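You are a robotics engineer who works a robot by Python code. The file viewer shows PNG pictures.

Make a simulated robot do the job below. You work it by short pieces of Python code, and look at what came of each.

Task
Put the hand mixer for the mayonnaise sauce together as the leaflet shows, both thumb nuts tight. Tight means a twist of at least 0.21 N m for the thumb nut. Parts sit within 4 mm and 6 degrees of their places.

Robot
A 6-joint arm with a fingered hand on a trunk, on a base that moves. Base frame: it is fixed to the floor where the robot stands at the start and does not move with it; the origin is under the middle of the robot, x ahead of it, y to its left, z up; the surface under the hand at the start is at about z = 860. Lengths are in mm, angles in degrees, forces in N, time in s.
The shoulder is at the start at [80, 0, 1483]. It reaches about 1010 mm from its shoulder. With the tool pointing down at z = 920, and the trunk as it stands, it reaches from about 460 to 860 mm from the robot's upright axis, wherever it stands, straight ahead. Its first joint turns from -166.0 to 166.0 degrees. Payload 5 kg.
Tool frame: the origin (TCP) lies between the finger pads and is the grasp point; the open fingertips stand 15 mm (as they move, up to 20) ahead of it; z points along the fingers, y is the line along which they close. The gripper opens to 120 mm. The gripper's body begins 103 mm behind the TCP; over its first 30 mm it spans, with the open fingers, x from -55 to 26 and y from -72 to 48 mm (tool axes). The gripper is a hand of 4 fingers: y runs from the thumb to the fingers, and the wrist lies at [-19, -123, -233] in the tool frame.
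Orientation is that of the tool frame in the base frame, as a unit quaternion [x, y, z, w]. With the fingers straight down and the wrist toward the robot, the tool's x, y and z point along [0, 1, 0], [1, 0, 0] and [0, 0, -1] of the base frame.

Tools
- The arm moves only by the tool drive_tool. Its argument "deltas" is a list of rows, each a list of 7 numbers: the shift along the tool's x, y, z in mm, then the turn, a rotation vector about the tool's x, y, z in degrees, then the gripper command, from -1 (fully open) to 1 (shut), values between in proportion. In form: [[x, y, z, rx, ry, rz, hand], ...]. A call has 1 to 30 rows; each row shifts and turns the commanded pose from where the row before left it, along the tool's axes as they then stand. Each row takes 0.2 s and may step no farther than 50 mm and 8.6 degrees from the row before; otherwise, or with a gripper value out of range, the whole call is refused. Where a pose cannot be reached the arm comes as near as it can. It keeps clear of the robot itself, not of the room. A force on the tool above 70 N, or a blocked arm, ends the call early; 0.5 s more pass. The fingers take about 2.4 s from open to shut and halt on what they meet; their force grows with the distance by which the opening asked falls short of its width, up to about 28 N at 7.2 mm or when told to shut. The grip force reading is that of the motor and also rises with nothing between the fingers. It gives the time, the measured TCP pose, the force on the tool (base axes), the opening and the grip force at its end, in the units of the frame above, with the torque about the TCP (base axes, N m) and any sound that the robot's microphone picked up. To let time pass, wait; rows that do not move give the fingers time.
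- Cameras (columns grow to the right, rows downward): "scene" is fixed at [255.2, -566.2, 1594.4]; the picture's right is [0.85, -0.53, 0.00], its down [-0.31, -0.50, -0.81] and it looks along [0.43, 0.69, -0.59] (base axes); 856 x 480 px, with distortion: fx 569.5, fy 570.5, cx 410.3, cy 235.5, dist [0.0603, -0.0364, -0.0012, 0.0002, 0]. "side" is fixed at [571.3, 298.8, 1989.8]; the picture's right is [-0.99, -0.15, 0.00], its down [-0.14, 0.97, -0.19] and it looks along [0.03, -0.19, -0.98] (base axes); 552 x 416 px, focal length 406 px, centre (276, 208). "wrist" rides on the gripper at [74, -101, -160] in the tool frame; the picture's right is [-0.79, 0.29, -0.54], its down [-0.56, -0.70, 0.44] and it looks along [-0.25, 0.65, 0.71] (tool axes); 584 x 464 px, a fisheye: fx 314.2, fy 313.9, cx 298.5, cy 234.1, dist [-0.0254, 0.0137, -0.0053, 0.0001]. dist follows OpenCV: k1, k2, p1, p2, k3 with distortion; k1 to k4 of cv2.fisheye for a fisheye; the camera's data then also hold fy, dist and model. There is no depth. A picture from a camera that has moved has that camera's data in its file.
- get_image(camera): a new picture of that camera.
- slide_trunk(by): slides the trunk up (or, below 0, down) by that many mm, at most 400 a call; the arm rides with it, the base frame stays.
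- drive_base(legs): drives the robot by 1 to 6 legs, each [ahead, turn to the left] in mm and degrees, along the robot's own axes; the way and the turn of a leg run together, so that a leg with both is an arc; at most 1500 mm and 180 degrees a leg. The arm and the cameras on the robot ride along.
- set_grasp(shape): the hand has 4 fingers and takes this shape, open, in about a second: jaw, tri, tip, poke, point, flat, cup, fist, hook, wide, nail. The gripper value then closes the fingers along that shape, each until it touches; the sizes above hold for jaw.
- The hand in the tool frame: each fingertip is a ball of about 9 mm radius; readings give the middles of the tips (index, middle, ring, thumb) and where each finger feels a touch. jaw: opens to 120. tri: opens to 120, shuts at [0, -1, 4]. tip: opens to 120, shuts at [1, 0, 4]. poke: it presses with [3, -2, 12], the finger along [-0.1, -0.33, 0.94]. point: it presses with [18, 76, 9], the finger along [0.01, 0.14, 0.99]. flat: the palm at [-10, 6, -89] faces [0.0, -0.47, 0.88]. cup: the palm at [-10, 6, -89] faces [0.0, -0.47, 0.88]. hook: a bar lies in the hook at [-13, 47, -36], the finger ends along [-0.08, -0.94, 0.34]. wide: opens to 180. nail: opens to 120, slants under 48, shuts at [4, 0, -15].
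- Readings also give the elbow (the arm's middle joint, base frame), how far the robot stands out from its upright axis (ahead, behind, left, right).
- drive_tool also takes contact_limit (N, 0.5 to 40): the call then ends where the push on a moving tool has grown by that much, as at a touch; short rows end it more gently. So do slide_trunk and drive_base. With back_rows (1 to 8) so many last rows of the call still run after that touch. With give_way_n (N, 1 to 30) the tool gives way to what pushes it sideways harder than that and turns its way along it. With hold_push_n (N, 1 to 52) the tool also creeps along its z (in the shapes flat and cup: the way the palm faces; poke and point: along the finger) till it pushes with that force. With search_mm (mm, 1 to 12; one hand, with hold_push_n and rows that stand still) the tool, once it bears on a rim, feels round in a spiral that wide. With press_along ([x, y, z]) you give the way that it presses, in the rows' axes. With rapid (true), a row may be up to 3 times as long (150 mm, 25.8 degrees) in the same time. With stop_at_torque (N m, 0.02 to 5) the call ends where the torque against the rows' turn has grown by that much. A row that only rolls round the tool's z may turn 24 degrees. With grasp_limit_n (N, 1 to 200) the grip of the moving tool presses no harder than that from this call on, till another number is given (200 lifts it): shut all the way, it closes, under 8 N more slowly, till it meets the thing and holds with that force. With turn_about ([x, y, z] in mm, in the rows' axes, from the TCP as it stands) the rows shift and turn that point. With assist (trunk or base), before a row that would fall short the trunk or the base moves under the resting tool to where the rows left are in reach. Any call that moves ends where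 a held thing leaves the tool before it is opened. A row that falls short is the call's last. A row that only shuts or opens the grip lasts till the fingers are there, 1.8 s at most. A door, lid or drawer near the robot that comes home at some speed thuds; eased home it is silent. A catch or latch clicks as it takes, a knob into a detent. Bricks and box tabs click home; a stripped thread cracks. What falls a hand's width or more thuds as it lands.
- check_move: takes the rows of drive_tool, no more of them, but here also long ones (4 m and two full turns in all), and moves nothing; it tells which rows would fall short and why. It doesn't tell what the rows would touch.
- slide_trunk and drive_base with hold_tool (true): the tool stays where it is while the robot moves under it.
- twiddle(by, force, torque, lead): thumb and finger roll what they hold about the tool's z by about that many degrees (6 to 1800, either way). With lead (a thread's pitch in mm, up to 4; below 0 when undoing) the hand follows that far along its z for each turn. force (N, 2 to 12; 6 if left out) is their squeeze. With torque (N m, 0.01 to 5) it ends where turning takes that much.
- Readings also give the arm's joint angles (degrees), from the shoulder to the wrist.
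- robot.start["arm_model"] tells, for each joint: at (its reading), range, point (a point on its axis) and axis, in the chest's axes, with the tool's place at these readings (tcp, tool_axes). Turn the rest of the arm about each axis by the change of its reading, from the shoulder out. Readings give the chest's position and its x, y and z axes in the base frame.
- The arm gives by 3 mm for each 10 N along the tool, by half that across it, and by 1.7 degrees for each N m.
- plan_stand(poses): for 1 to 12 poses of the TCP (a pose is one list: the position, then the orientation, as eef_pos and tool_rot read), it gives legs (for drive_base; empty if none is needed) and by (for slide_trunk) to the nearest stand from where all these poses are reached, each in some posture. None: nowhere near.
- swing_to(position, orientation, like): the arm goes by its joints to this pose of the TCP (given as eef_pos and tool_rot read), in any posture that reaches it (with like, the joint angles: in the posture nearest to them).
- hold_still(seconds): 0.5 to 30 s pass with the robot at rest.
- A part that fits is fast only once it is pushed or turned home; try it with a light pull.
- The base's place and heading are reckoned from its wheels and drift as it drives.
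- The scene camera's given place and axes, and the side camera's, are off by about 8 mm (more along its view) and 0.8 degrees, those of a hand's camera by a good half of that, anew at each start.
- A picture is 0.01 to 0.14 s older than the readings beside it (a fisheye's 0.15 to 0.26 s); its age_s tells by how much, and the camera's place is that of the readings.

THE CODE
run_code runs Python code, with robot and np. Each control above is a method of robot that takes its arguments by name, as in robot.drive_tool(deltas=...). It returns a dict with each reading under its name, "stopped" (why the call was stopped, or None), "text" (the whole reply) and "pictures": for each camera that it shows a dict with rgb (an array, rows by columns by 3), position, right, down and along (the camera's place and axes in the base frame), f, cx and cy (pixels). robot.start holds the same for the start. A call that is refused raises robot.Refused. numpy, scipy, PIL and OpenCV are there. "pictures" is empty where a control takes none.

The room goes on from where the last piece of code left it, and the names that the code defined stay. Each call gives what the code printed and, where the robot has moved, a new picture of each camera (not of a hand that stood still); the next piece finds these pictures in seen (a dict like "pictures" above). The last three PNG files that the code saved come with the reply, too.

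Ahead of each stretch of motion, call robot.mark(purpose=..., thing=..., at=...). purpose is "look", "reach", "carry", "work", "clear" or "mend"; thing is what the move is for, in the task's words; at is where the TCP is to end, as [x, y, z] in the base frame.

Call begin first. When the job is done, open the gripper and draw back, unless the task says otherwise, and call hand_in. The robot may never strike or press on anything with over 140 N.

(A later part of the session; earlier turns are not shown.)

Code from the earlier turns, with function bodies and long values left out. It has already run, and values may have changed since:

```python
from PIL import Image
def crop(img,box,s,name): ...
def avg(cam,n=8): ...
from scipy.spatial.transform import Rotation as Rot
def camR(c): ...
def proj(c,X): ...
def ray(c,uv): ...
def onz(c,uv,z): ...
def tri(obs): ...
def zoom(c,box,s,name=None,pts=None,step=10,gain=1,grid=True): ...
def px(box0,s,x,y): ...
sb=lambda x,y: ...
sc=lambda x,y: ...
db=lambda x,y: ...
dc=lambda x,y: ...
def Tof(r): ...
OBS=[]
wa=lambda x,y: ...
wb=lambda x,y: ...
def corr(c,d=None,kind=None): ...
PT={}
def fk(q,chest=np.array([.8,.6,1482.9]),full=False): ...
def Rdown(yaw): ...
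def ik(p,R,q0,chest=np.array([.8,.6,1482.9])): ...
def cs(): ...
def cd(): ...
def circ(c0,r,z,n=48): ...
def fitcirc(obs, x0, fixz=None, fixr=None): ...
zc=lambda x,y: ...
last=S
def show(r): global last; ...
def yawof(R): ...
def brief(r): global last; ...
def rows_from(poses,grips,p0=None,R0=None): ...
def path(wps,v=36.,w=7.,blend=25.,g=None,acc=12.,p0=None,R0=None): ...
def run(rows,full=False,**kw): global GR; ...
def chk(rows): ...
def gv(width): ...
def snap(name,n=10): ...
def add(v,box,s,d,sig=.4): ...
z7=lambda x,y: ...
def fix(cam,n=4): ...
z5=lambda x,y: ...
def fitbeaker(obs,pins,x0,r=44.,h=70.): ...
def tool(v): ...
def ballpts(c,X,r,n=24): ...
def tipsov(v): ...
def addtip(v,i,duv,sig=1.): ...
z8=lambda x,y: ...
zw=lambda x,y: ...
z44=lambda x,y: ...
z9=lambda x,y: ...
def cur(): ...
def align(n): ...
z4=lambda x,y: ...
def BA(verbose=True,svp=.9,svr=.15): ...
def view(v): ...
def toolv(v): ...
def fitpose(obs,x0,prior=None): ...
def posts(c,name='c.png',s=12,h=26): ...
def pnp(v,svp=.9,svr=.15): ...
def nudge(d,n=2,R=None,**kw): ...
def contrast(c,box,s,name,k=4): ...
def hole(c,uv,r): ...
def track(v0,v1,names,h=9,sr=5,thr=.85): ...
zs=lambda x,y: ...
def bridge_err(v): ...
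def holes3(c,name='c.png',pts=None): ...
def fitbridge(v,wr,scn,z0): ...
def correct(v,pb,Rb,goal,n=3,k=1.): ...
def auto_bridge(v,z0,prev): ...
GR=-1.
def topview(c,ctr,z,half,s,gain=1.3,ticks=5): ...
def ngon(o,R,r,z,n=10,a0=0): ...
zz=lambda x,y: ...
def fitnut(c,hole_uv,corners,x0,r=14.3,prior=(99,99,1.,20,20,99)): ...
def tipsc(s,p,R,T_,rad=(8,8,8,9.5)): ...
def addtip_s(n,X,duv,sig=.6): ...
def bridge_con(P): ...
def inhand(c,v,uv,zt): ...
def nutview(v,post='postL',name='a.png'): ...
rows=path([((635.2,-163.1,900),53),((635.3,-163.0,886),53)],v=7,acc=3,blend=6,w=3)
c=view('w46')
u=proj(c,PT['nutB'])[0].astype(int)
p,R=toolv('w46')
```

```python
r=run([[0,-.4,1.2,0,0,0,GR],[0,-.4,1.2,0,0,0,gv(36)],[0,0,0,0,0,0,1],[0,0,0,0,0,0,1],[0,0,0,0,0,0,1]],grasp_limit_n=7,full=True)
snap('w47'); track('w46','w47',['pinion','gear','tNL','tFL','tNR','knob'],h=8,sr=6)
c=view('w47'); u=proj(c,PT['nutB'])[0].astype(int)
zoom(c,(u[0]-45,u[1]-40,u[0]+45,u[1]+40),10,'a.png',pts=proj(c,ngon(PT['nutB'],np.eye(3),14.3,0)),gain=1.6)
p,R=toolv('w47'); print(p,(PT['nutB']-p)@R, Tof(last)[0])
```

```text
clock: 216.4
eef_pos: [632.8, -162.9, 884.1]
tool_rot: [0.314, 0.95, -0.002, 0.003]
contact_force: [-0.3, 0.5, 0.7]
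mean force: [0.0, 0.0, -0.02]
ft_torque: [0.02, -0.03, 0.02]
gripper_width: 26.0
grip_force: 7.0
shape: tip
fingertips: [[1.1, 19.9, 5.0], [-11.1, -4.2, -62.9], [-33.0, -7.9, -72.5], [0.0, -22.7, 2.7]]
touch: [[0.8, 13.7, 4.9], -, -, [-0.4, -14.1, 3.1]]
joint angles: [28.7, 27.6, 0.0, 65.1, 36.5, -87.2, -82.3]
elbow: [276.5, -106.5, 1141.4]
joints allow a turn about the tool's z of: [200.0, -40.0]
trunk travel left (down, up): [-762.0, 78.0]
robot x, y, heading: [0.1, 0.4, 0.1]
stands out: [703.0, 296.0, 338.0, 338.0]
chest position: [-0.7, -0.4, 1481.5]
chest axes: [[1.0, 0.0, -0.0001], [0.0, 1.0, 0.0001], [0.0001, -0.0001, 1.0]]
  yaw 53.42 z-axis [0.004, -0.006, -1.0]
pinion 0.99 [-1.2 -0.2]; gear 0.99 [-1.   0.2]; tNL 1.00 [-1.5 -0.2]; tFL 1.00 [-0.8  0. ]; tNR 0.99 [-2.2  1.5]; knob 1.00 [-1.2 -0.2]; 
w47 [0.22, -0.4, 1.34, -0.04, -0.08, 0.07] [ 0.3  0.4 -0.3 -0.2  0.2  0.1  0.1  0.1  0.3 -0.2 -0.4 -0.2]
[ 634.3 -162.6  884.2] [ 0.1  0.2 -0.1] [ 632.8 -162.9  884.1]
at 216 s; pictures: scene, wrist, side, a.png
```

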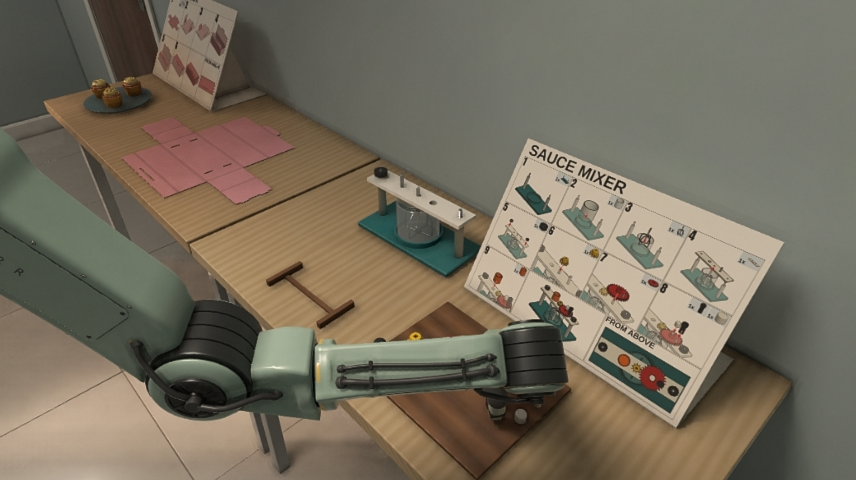

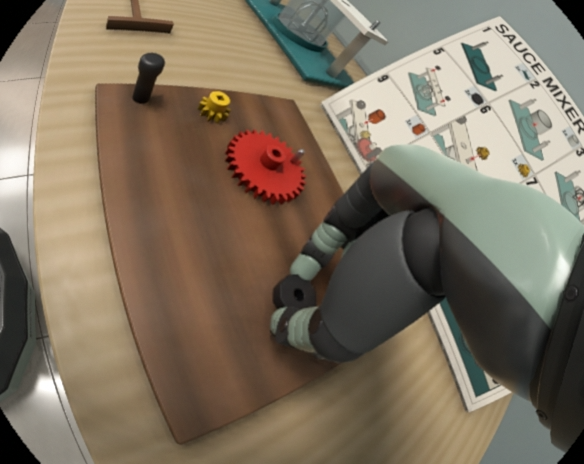

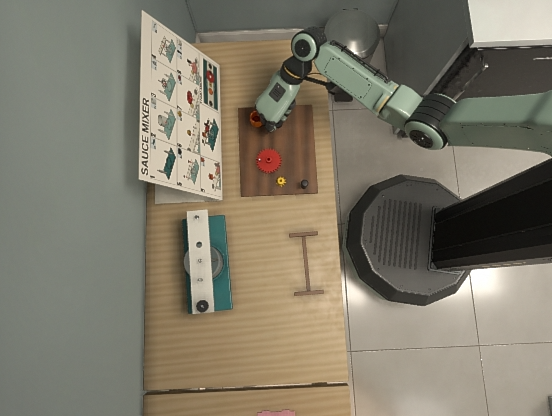

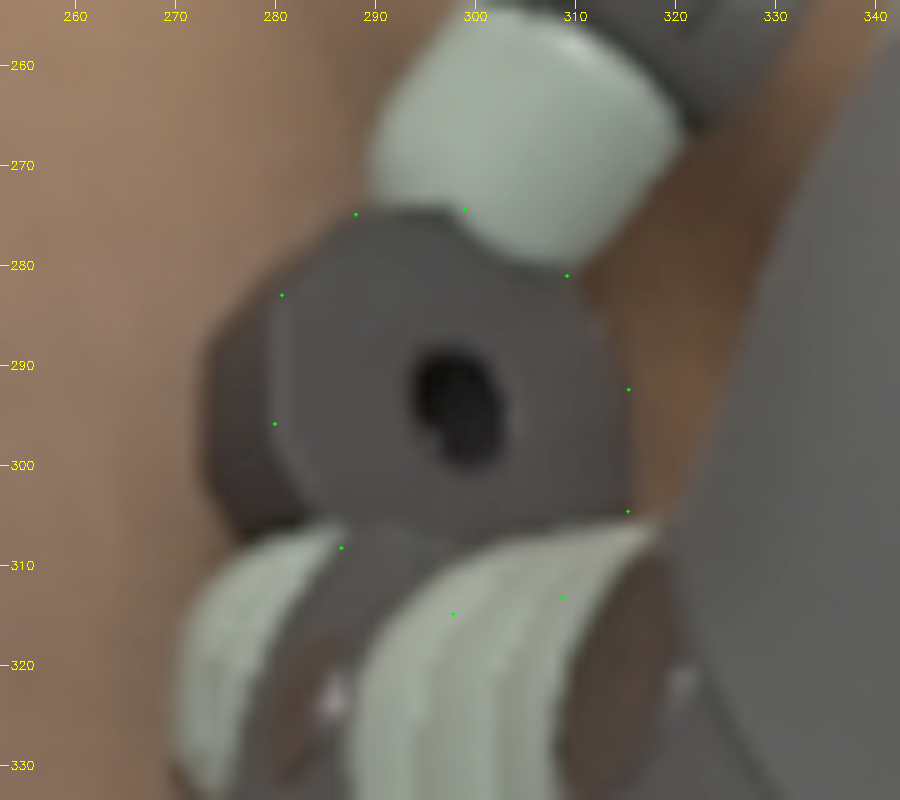

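```python
tgt=PT['postR']+[0,0,23.5]
robot.mark(purpose='carry',thing='thumb nut',at=(PT['postR']+[0,0,6]).round().tolist())
p0,R0=Tof(last)
rows=path([(p0+[0,0,55],53.4),((690,10,1020),53),((775,140,1030),53),(tgt+[0,0,10],53),(tgt,53)],v=30,acc=4,blend=25)
print(len(rows)); chk(rows)
r=run(rows)
snap('w48'); c=view('w48')
nutview('w48','postR')
Image.fromarray(c['rgb']).resize((1168,928)).save('b.png')
print(toolv('w48')[0],last['touch'])
```

```text
22
every row is in reach
fingertips at the last pose, as now bent (base frame): [[807.0, 177.0, 1006.0], [803.0, 151.0, 1074.0], [818.0, 134.0, 1083.0], [783.0, 143.0, 1008.0]]
t 221.1 pos [ 797.1  159.1 1010.8] yaw 52.9 tilt [-0.3  0.5] F [-0.3, 0.1, -0.2] T [0.0, 0.0, -0.01] w 26.0 gf 7.5 stop None
[ 796.2  159.9 1011. ] [[0.9, 14.5, 3.8], None, None, [0.3, -13.5, 3.1]]
at 221 s; pictures: scene, wrist, side, a.png, b.png
```

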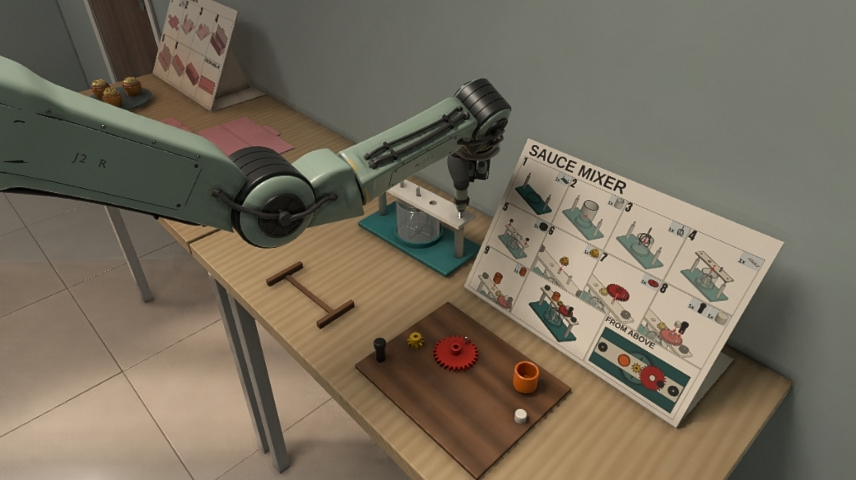

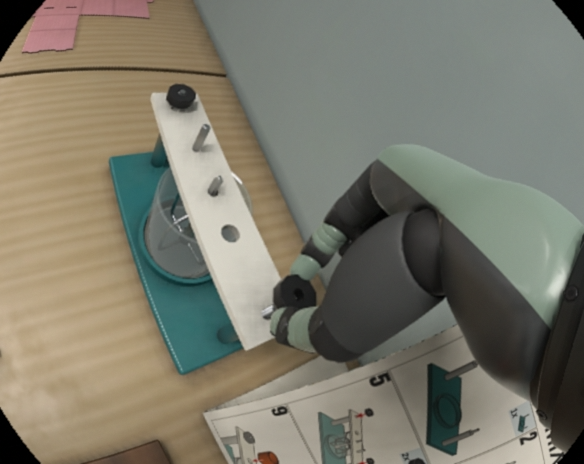

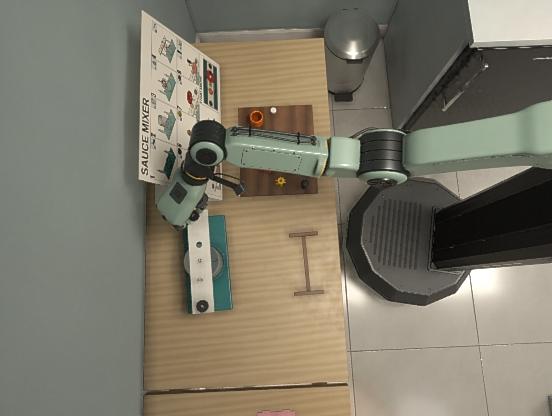

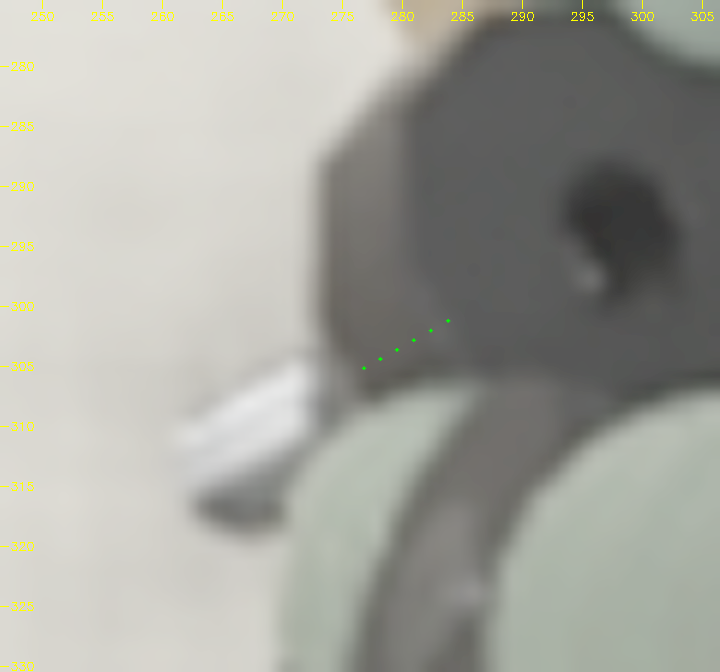

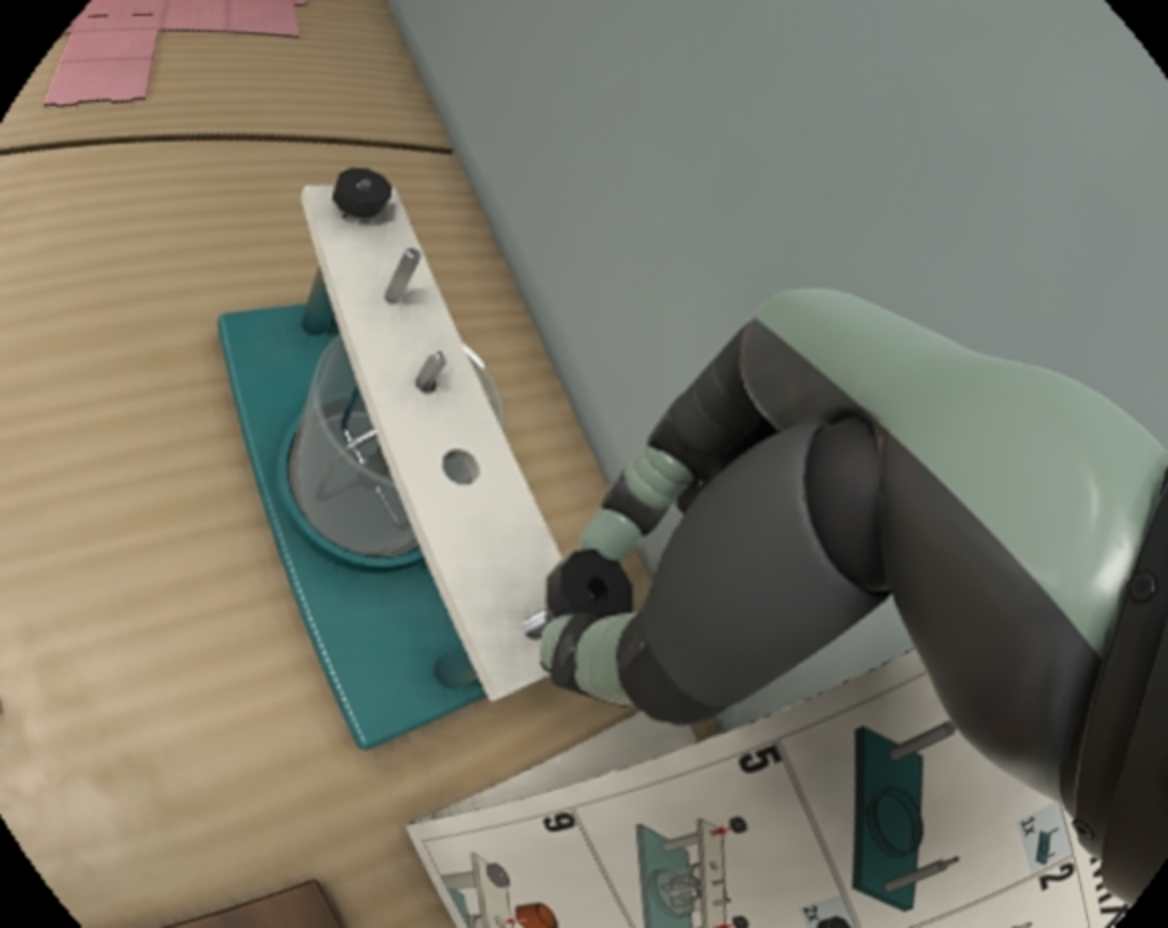

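```python
c=view('w48')
names=['bNL','bNR','hB2','cNL','ax2','wtop2','postL','f_leaf']
pts=proj(c,[PT[n] for n in names]); print(dict(zip(names,pts.round(1).tolist())))
zoom(c,(100,70,270,260),6,'a.png',pts=pts,gain=1.3)
zoom(c,(160,210,320,430),5,'b.png',pts=np.vstack([pts,proj(c,[[*PT['postR'][:2],971]])]),gain=1.3)
print([ (o[0],o[1]) for o in OBS if o[1] in ('postR','bNR','hB2')])
```

```text
{'bNL': [109.1, 155.9], 'bNR': [181.0, 372.4], 'hB2': [229.7, 231.0], 'cNL': [148.7, 90.9], 'ax2': [205.4, 123.7], 'wtop2': [219.7, 175.0], 'postL': [181.7, 89.0], 'f_leaf': [205.7, 409.4]}
[('side', 'postR'), ('scene', 'bNR'), ('side', 'bNR'), ('w1', 'bNR'), ('w6', 'postR'), ('w6', 'bNR'), ('scene', 'postR'), ('w17', 'postR'), ('w18', 'postR'), ('w19', 'postR'), ('w22', 'postR'), ('w32', 'hB2'), ('w32', 'bNR'), ('w37', 'hB2'), ('scene', 'hB2'), ('w39', 'hB2'), ('w40', 'hB2'), ('w41', 'hB2'), ('w42', 'hB2')]
at 221 s; pictures: a.png, b.png
```

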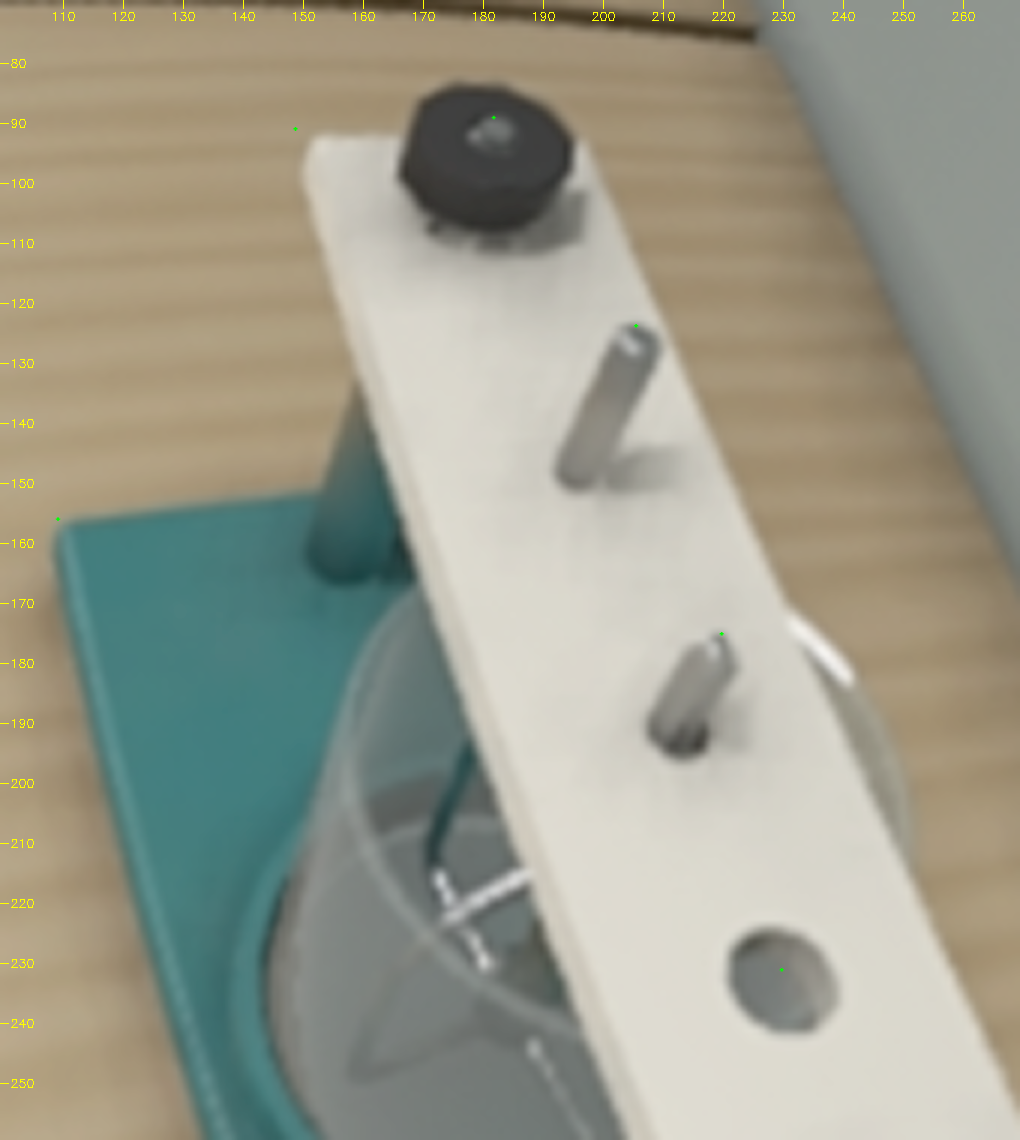

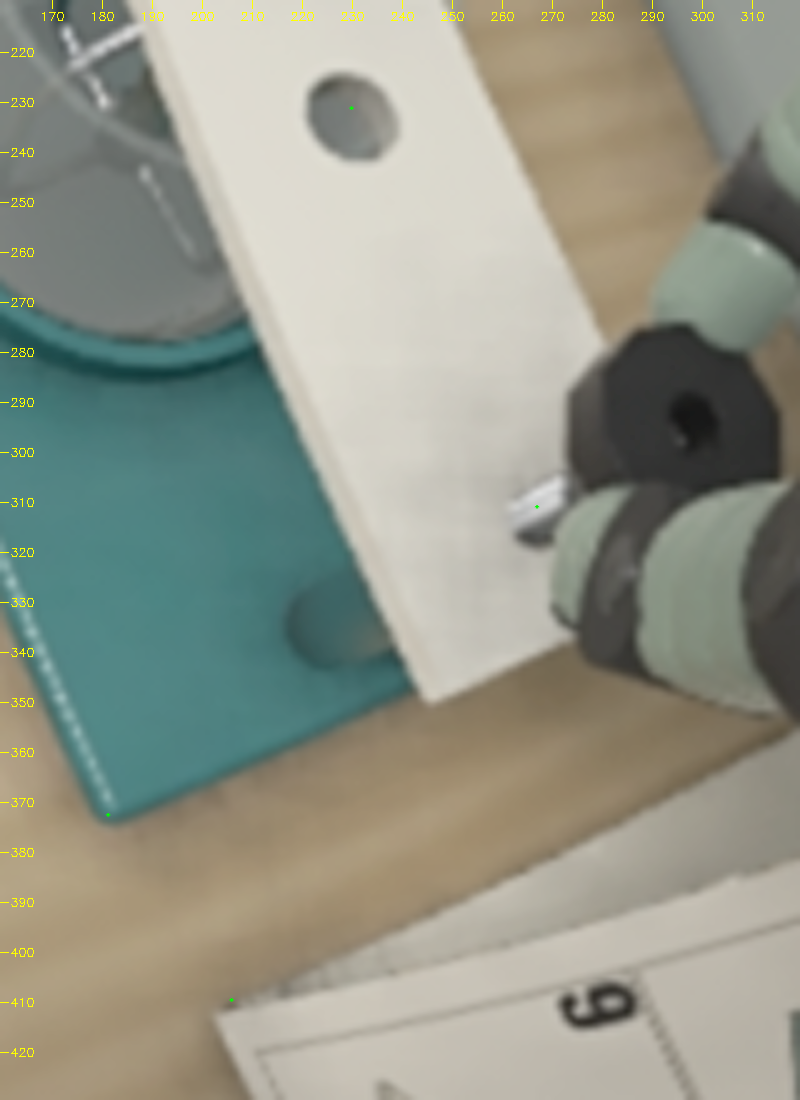

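```python
add('w48',(100,70),6,{'bNL':(65,527,.7),'hB2':(783,980,.3),'ax2':(638,338,.6),'postL':(494,127,.6)})
PT['hR2']=np.array([793.5,159.9,971.])
add('w48',(160,210),5,{'bNR':(113,812,.7),'hR2':(533,514,.6)})
c=pnp('w48')
p,R=toolv('w48'); print(p,Tof(last)[0])
uvh=np.array([297.8,293.9])
print('nut in hand',inhand(c,'w48',uvh,0.), 'world',p+R@inhand(c,'w48',uvh,0.))
print('stud in tool',(PT['postR']-p)@R)
# nut pose from corners
b=(int(proj(view('w47'),PT['nutB'])[0][0])-45,int(proj(view('w47'),PT['nutB'])[0][1])-40)
zoom(c,(255,262,330,325),14,'a.png',gain=2.2,step=5,pts=np.vstack([proj(c,circ([*PT['postR'][:2],971],4)) if False else proj(c,[[793.5+4*np.cos(a),159.9+4*np.sin(a),971] for a in np.linspace(0,6.28,16)]),proj(c,ngon(p+R@inhand(c,'w48',uvh,0.),Rot.from_euler('z',-1.5,degrees=True).as_matrix(),14.3,0)),proj(c,ngon(p+R@inhand(c,'w48',uvh,0.)-[0,0,10],Rot.from_euler('z',-1.5,degrees=True).as_matrix(),14.3,0))]))
```

```text
w48 [1.3, -0.22, -0.79, -0.06, 0.08, 0.04] [-0.9 -0.1 -0.2 -0.5 -0.1 -0.3  0.4  0.2 -0.9  1.6  1.2 -0.5]
[ 795.6  160.6 1012.6] [ 797.1  159.1 1010.8]
nut in hand [0.4 0.2 0. ] world [ 795.4  161.  1012.6]
stud in tool [ 1.  -1.8 25.9]
at 221 s; pictures: a.png
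```

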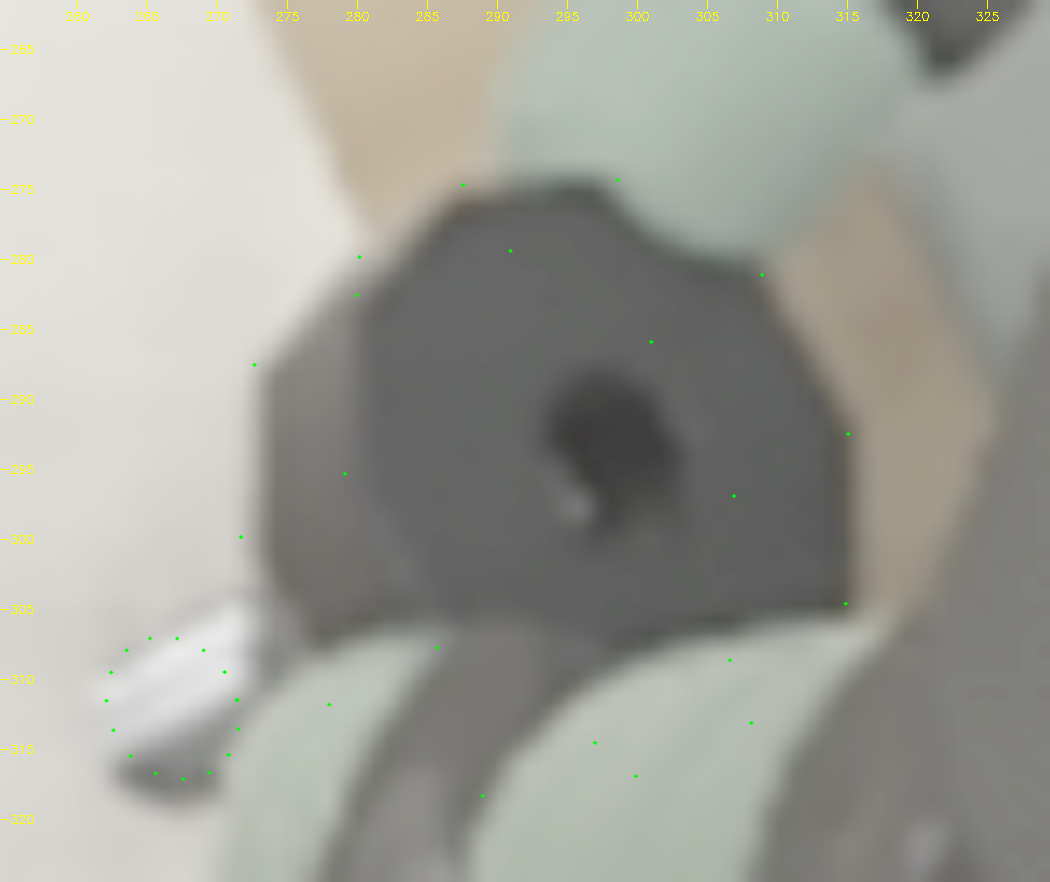

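```python
r=nudge([-1.9,-1.3,-7.5],3)
snap('w49'); track('w48','w49',['bNL','bNR','hB2','ax2','postL','wtop2'],h=9,sr=5)
c=view('w49'); p,R=toolv('w49'); print(p,Tof(last)[0]); print('stud in tool',(PT['postR']-p)@R, 'nut world',p+R@inhand(c,'w49',uvh,0.))
zoom(c,(255,262,330,325),14,'a.png',gain=2.2,step=5,pts=proj(c,[[793.5+4*np.cos(a),159.9+4*np.sin(a),971] for a in np.linspace(0,6.28,16)]));
```

```text
t 222.1 pos [ 793.8  159.1 1005.6] yaw 52.9 tilt [-0.3  0.3] F [-0.7, -0.3, -0.5] T [0.0, 0.01, -0.01] w 26.1 gf 7.6 stop None
bNL 1.00 [ 0.  -0.2]; bNR 0.99 [0.2 0.5]; hB2 0.99 [ 0.8 -0.5]; ax2 0.93 [ 0.2 -0.5]; postL 0.99 [ 0.5 -0.8]; wtop2 0.99 [ 0.5 -0.8]; 
w49 [-0.63, 0.09, 0.15, -0.02, 0.02, -0.02] [ 0.2 -0.2  0.2 -0.7 -0.5  0.4  0.5 -0.5 -0.5  0.4  0.   0.5]
[ 794.3  159.4 1003.8] [ 793.8  159.1 1005.6]
stud in tool [ 0.9 -0.1 17.2] nut world [ 794.1  159.8 1003.8]
at 222 s; pictures: scene, wrist, side, a.png
```

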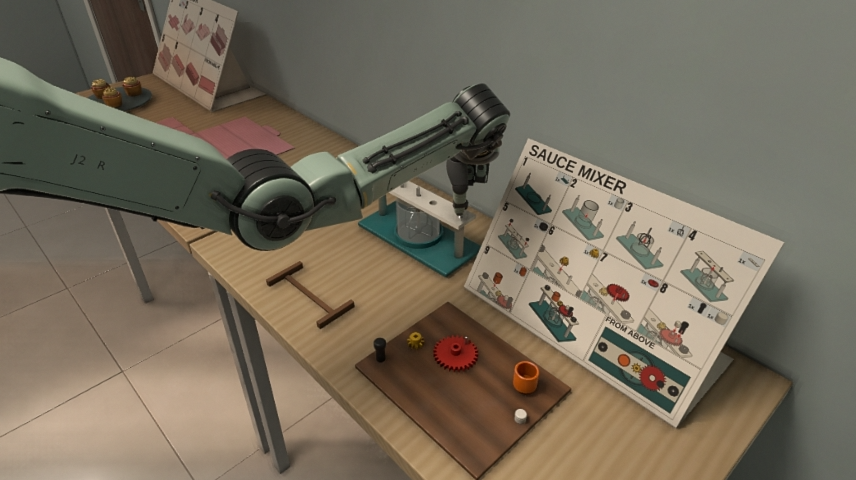

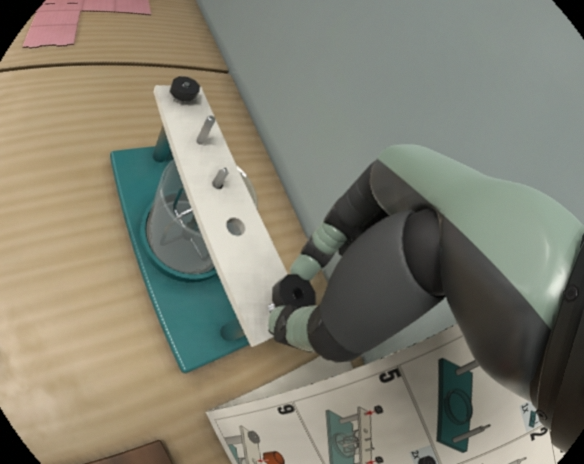

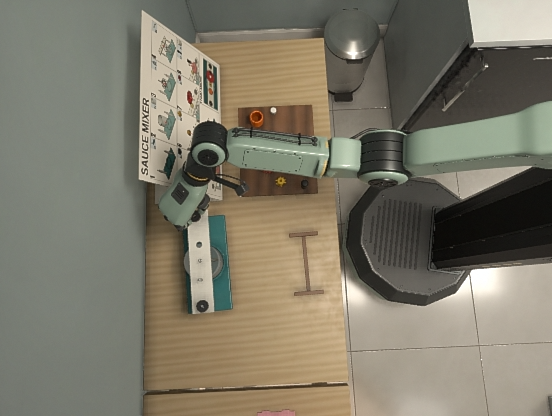

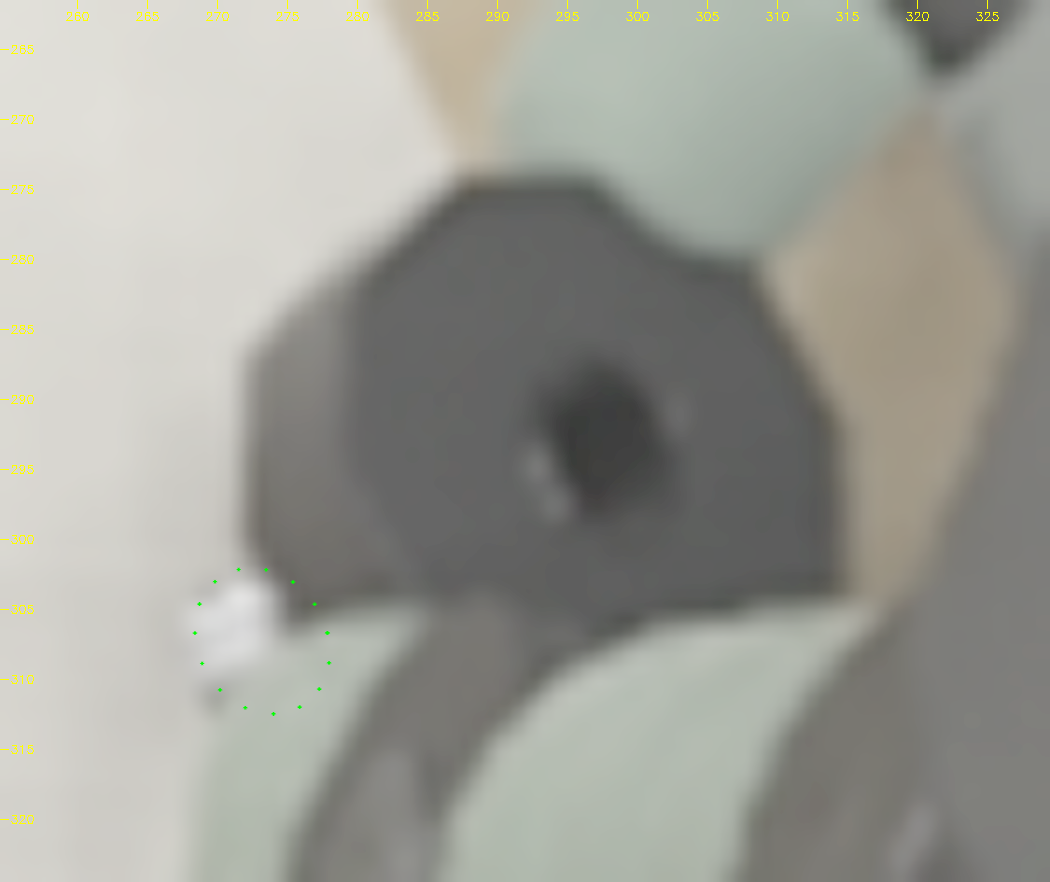

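```python
r=nudge([-0.4,-0.3,-13],10,contact_limit=2)
snap('w50'); track('w49','w50',['bNL','bNR','hB2','ax2','postL','wtop2'],h=9,sr=5)
c=view('w50'); p,R=toolv('w50'); print(p,Tof(last)[0]); print('stud in tool',(PT['postR']-p)@R,last['touch'])
zoom(c,(255,262,330,325),14,'a.png',gain=2.2,step=5,pts=proj(c,[PT['postR']+[0,0,k] for k in (0,2,4,6,8,10)]));
```

```text
t 224.4 pos [794.4 158.9 991.1] yaw 52.9 tilt [-0.2  0.4] F [-1.0, 0.2, 1.7] T [0.0, -0.02, 0.01] w 26.9 gf 7.1 stop None
bNL 1.00 [0.5 0. ]; bNR 0.99 [0.2 0. ]; hB2 0.98 [0.2 0. ]; ax2 0.93 [0.  0.2]; postL 0.99 [0.8 0.2]; wtop2 0.98 [0.2 0.2]; 
w50 [0.32, 0.13, 0.09, -0.03, 0.06, 0.04] [-0.2  0.2 -0.2 -0.2  0.   0.3  1.  -0.1 -1.  -0.1  0.2 -0.2]
[793.8 158.9 991.5] [794.4 158.9 991.1]
stud in tool [0.8 0.5 4.8] [[1.7, 14.3, 4.8], None, None, [0.8, -14.0, 3.0]]
at 224 s; pictures: scene, wrist, side, a.png
```

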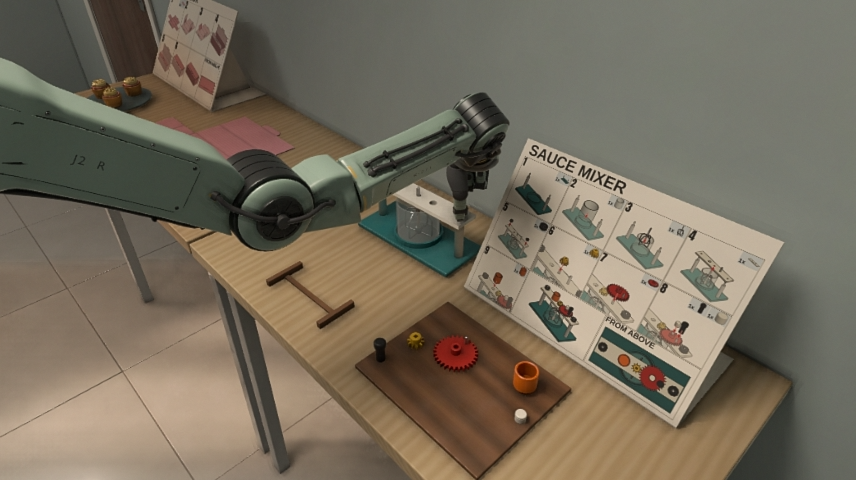

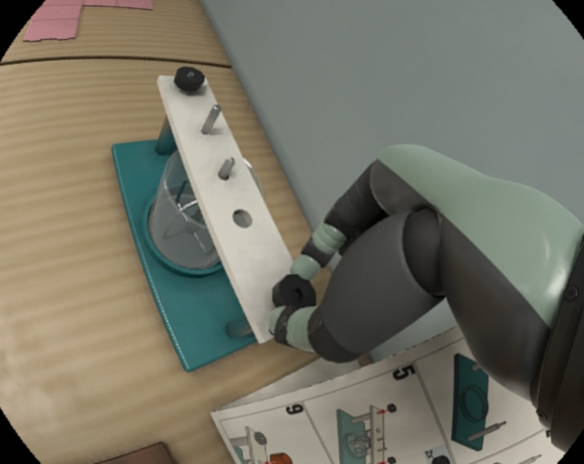

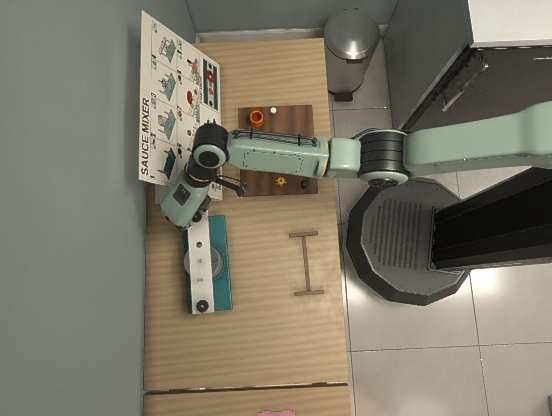

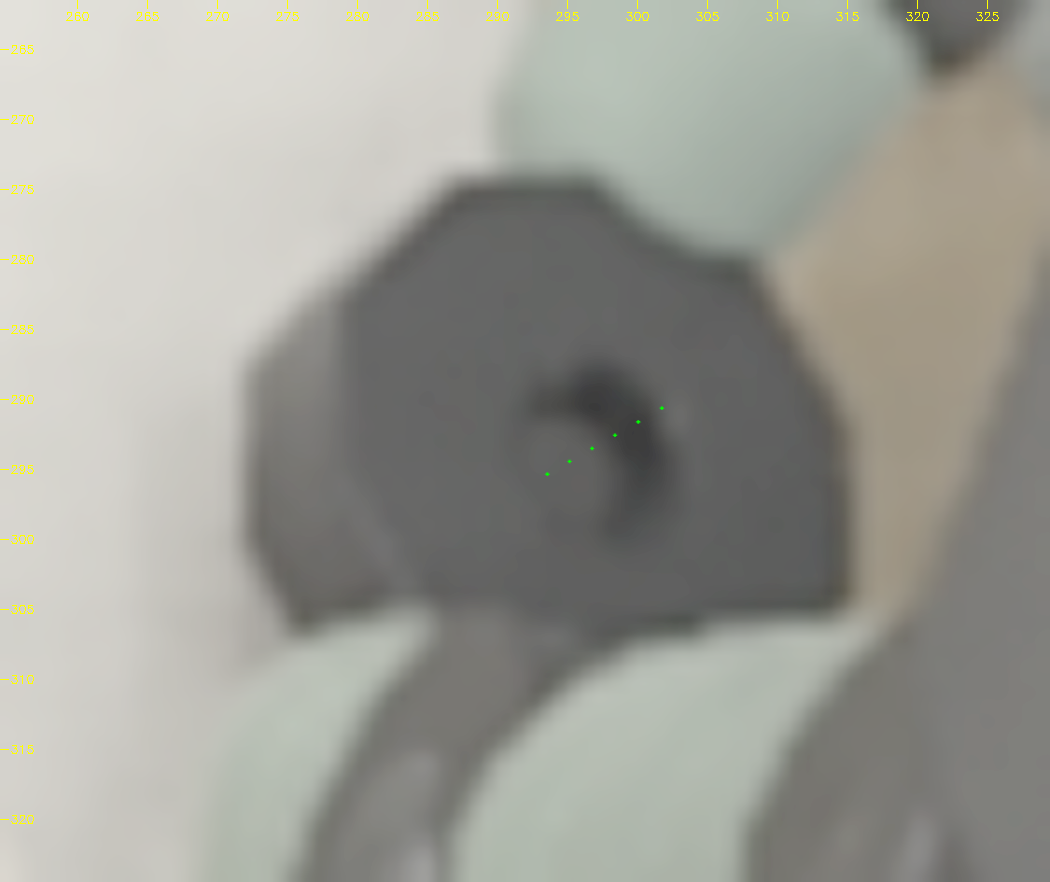

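```python
robot.mark(purpose='work',thing='thumb nut',at=[794,159,988])
r=robot.twiddle(by=1300,force=8,torque=0.28,lead=1.15)
print(r['text'])
print(last is r)
```

```text
clock: 295.6
eef_pos: [795.3, 160.7, 986.5]
tool_rot: [0.628, 0.779, 0.005, -0.004]
contact_force: [0.3, 0.1, -0.5]
mean force: [0.1, 0.06, 0.26]
ft_torque: [-0.02, 0.04, 0.0]
gripper_width: 36.7
grip_force: 0.0
shape: tip
fingertips: [[0.6, 26.5, 5.6], [-10.9, -5.5, -56.2], [-33.0, -8.4, -66.1], [0.0, -27.8, 3.1]]
joint angles: [-10.6, 36.0, 0.0, 67.8, 1.7, -66.7, -1.6]
elbow: [346.9, 48.0, 1176.5]
trunk travel left (down, up): [-762.0, 78.0]
robot x, y, heading: [0.1, 0.4, 0.1]
stands out: [851.0, 296.0, 338.0, 338.0]
chest position: [-0.7, -0.2, 1481.5]
chest axes: [[1.0, 0.0, -0.0001], [0.0, 1.0, 0.0], [0.0001, 0.0, 1.0]]
fingers rolled: 1122.0
strokes: 29
stopped: the twist at the wrist rose to the torque asked for
False
at 296 s; pictures: scene, wrist, side
```

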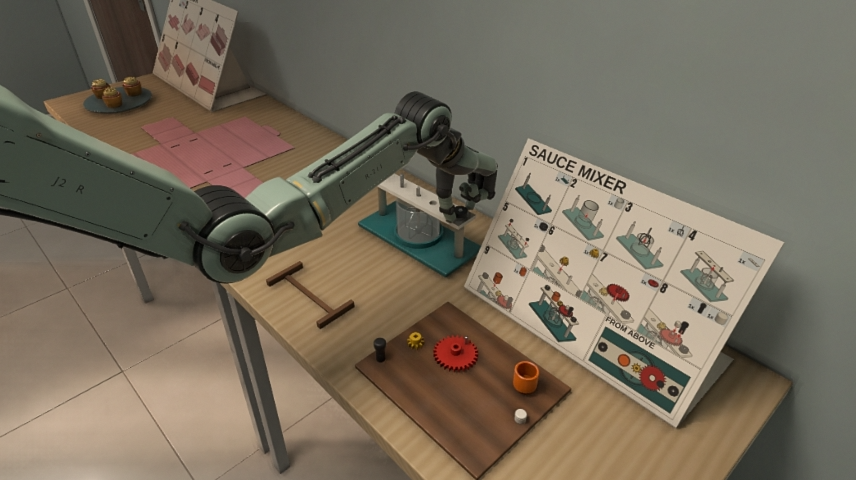

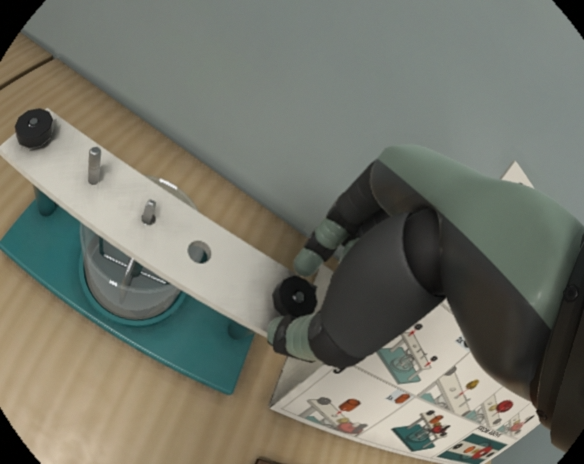

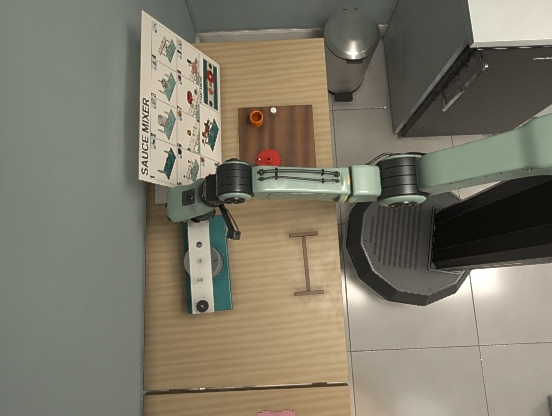

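```python
last=r; GR=gv(38)
snap('w51'); c=view('w51'); print(yawof(Tof(last)[1]))
names=['bNL','bNR','hB2','cNL','ax2','wtop2','postL','f_leaf','postR']
pts=proj(c,[PT[n] for n in names]); print(dict(zip(names,pts.round(1).tolist())))
zoom(c,(0,100,330,420),3.5,'a.png',pts=pts,gain=1.3,step=20)
nutview('w51','postR','b.png')
s=fix('scene'); s0=cs()
A=zoom(s,(340,120,800,440),2,grid=False); 
d=np.abs(s['rgb'].astype(int)-s0['rgb'].astype(int)).max(2); Image.fromarray(np.clip(d*4,0,255).astype(np.uint8)).save('c.png')
```

```text
12.250147653756622
{'bNL': [-2.2, 244.4], 'bNR': [229.8, 393.5], 'hB2': [198.0, 251.8], 'cNL': [-5.5, 150.4], 'ax2': [92.8, 150.9], 'wtop2': [150.3, 201.8], 'postL': [31.6, 121.5], 'f_leaf': [270.5, 404.1], 'postR': [297.8, 296.4]}
at 296 s; pictures: a.png, b.png, c.png
```

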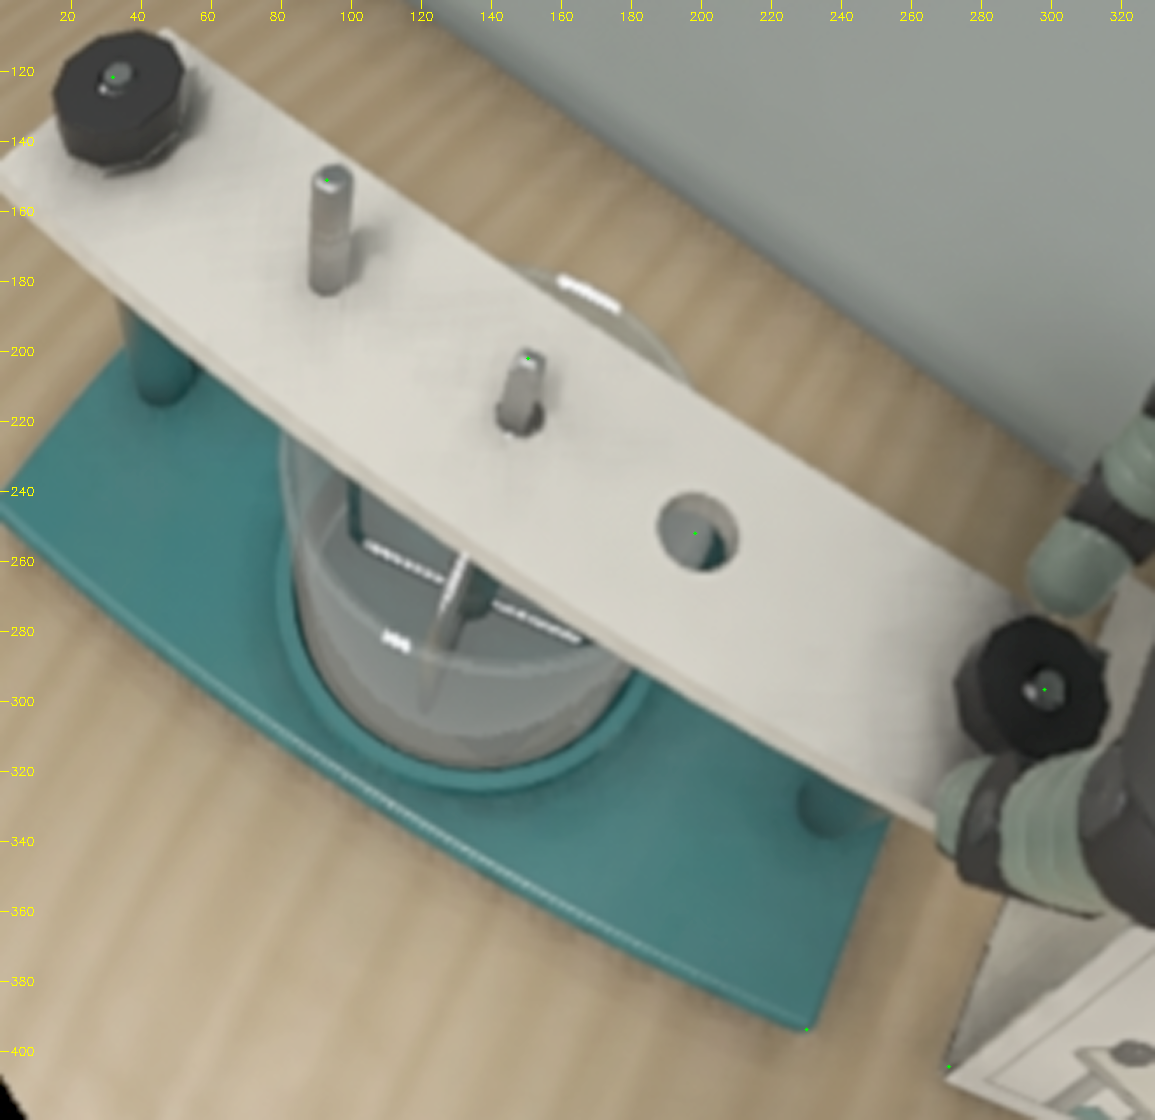

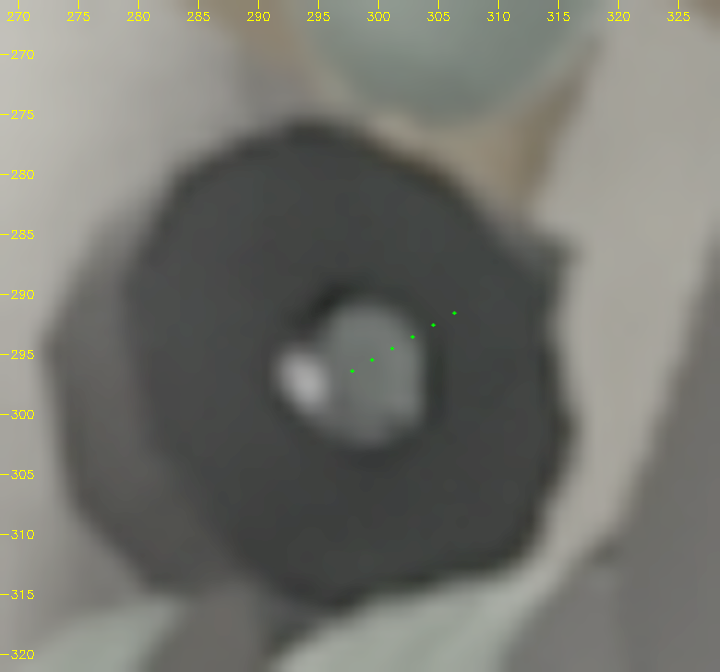

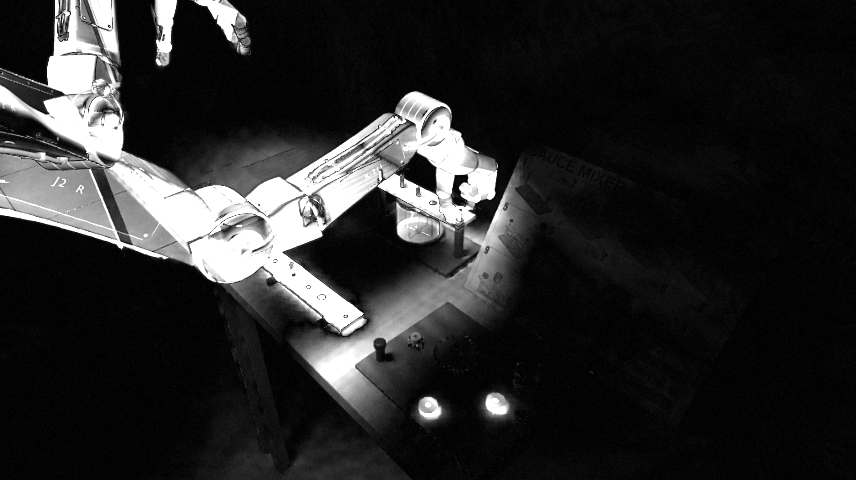

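```python
add('w51',(0,100),3.5,{'hB2':(698,531,.3),'ax2':(333,178,.6),'postL':(118,74,.6),'bNR':(808,1026,.7)})
add('w51',(269,265),12,{'postR':(372,366,.5)})
c=pnp('w51'); p,R=toolv('w51'); print(p,Tof(last)[0])
for t in last['fingertips']: print((p+R@np.array(t)).round(1))
u=proj(c,PT['wtop2'])[0].astype(int)
zoom(c,(u[0]-20,u[1]-12,u[0]+20,u[1]+30),22,'a.png',gain=1.0,step=5,pts=proj(c,PT['wtop2']))
ims=[topview(c,PT['wtop2'],z,55,7,gain=1.2,ticks=10) for z in (892,)]
Image.fromarray(np.hstack(ims)).save('b.png')
Image.fromarray(topview(c,PT['wtop2'],990,10,40,gain=1.0,ticks=2)).save('c.png')
```

```text
w51 [-0.59, -0.06, -0.36, 0.01, 0.05, 0.01] [ 1.  -0.7 -0.7 -0.3 -0.5  0.4  0.4  0.3 -1.3  1.1]
[794.1 160.5 986.3] [795.3 160.7 986.5]
[819.8 166.8 980.7]
[ 791.   148.  1042.3]
[ 792.9  125.6 1051.9]
[766.9 154.7 983.1]
at 296 s; pictures: a.png, b.png, c.png
```

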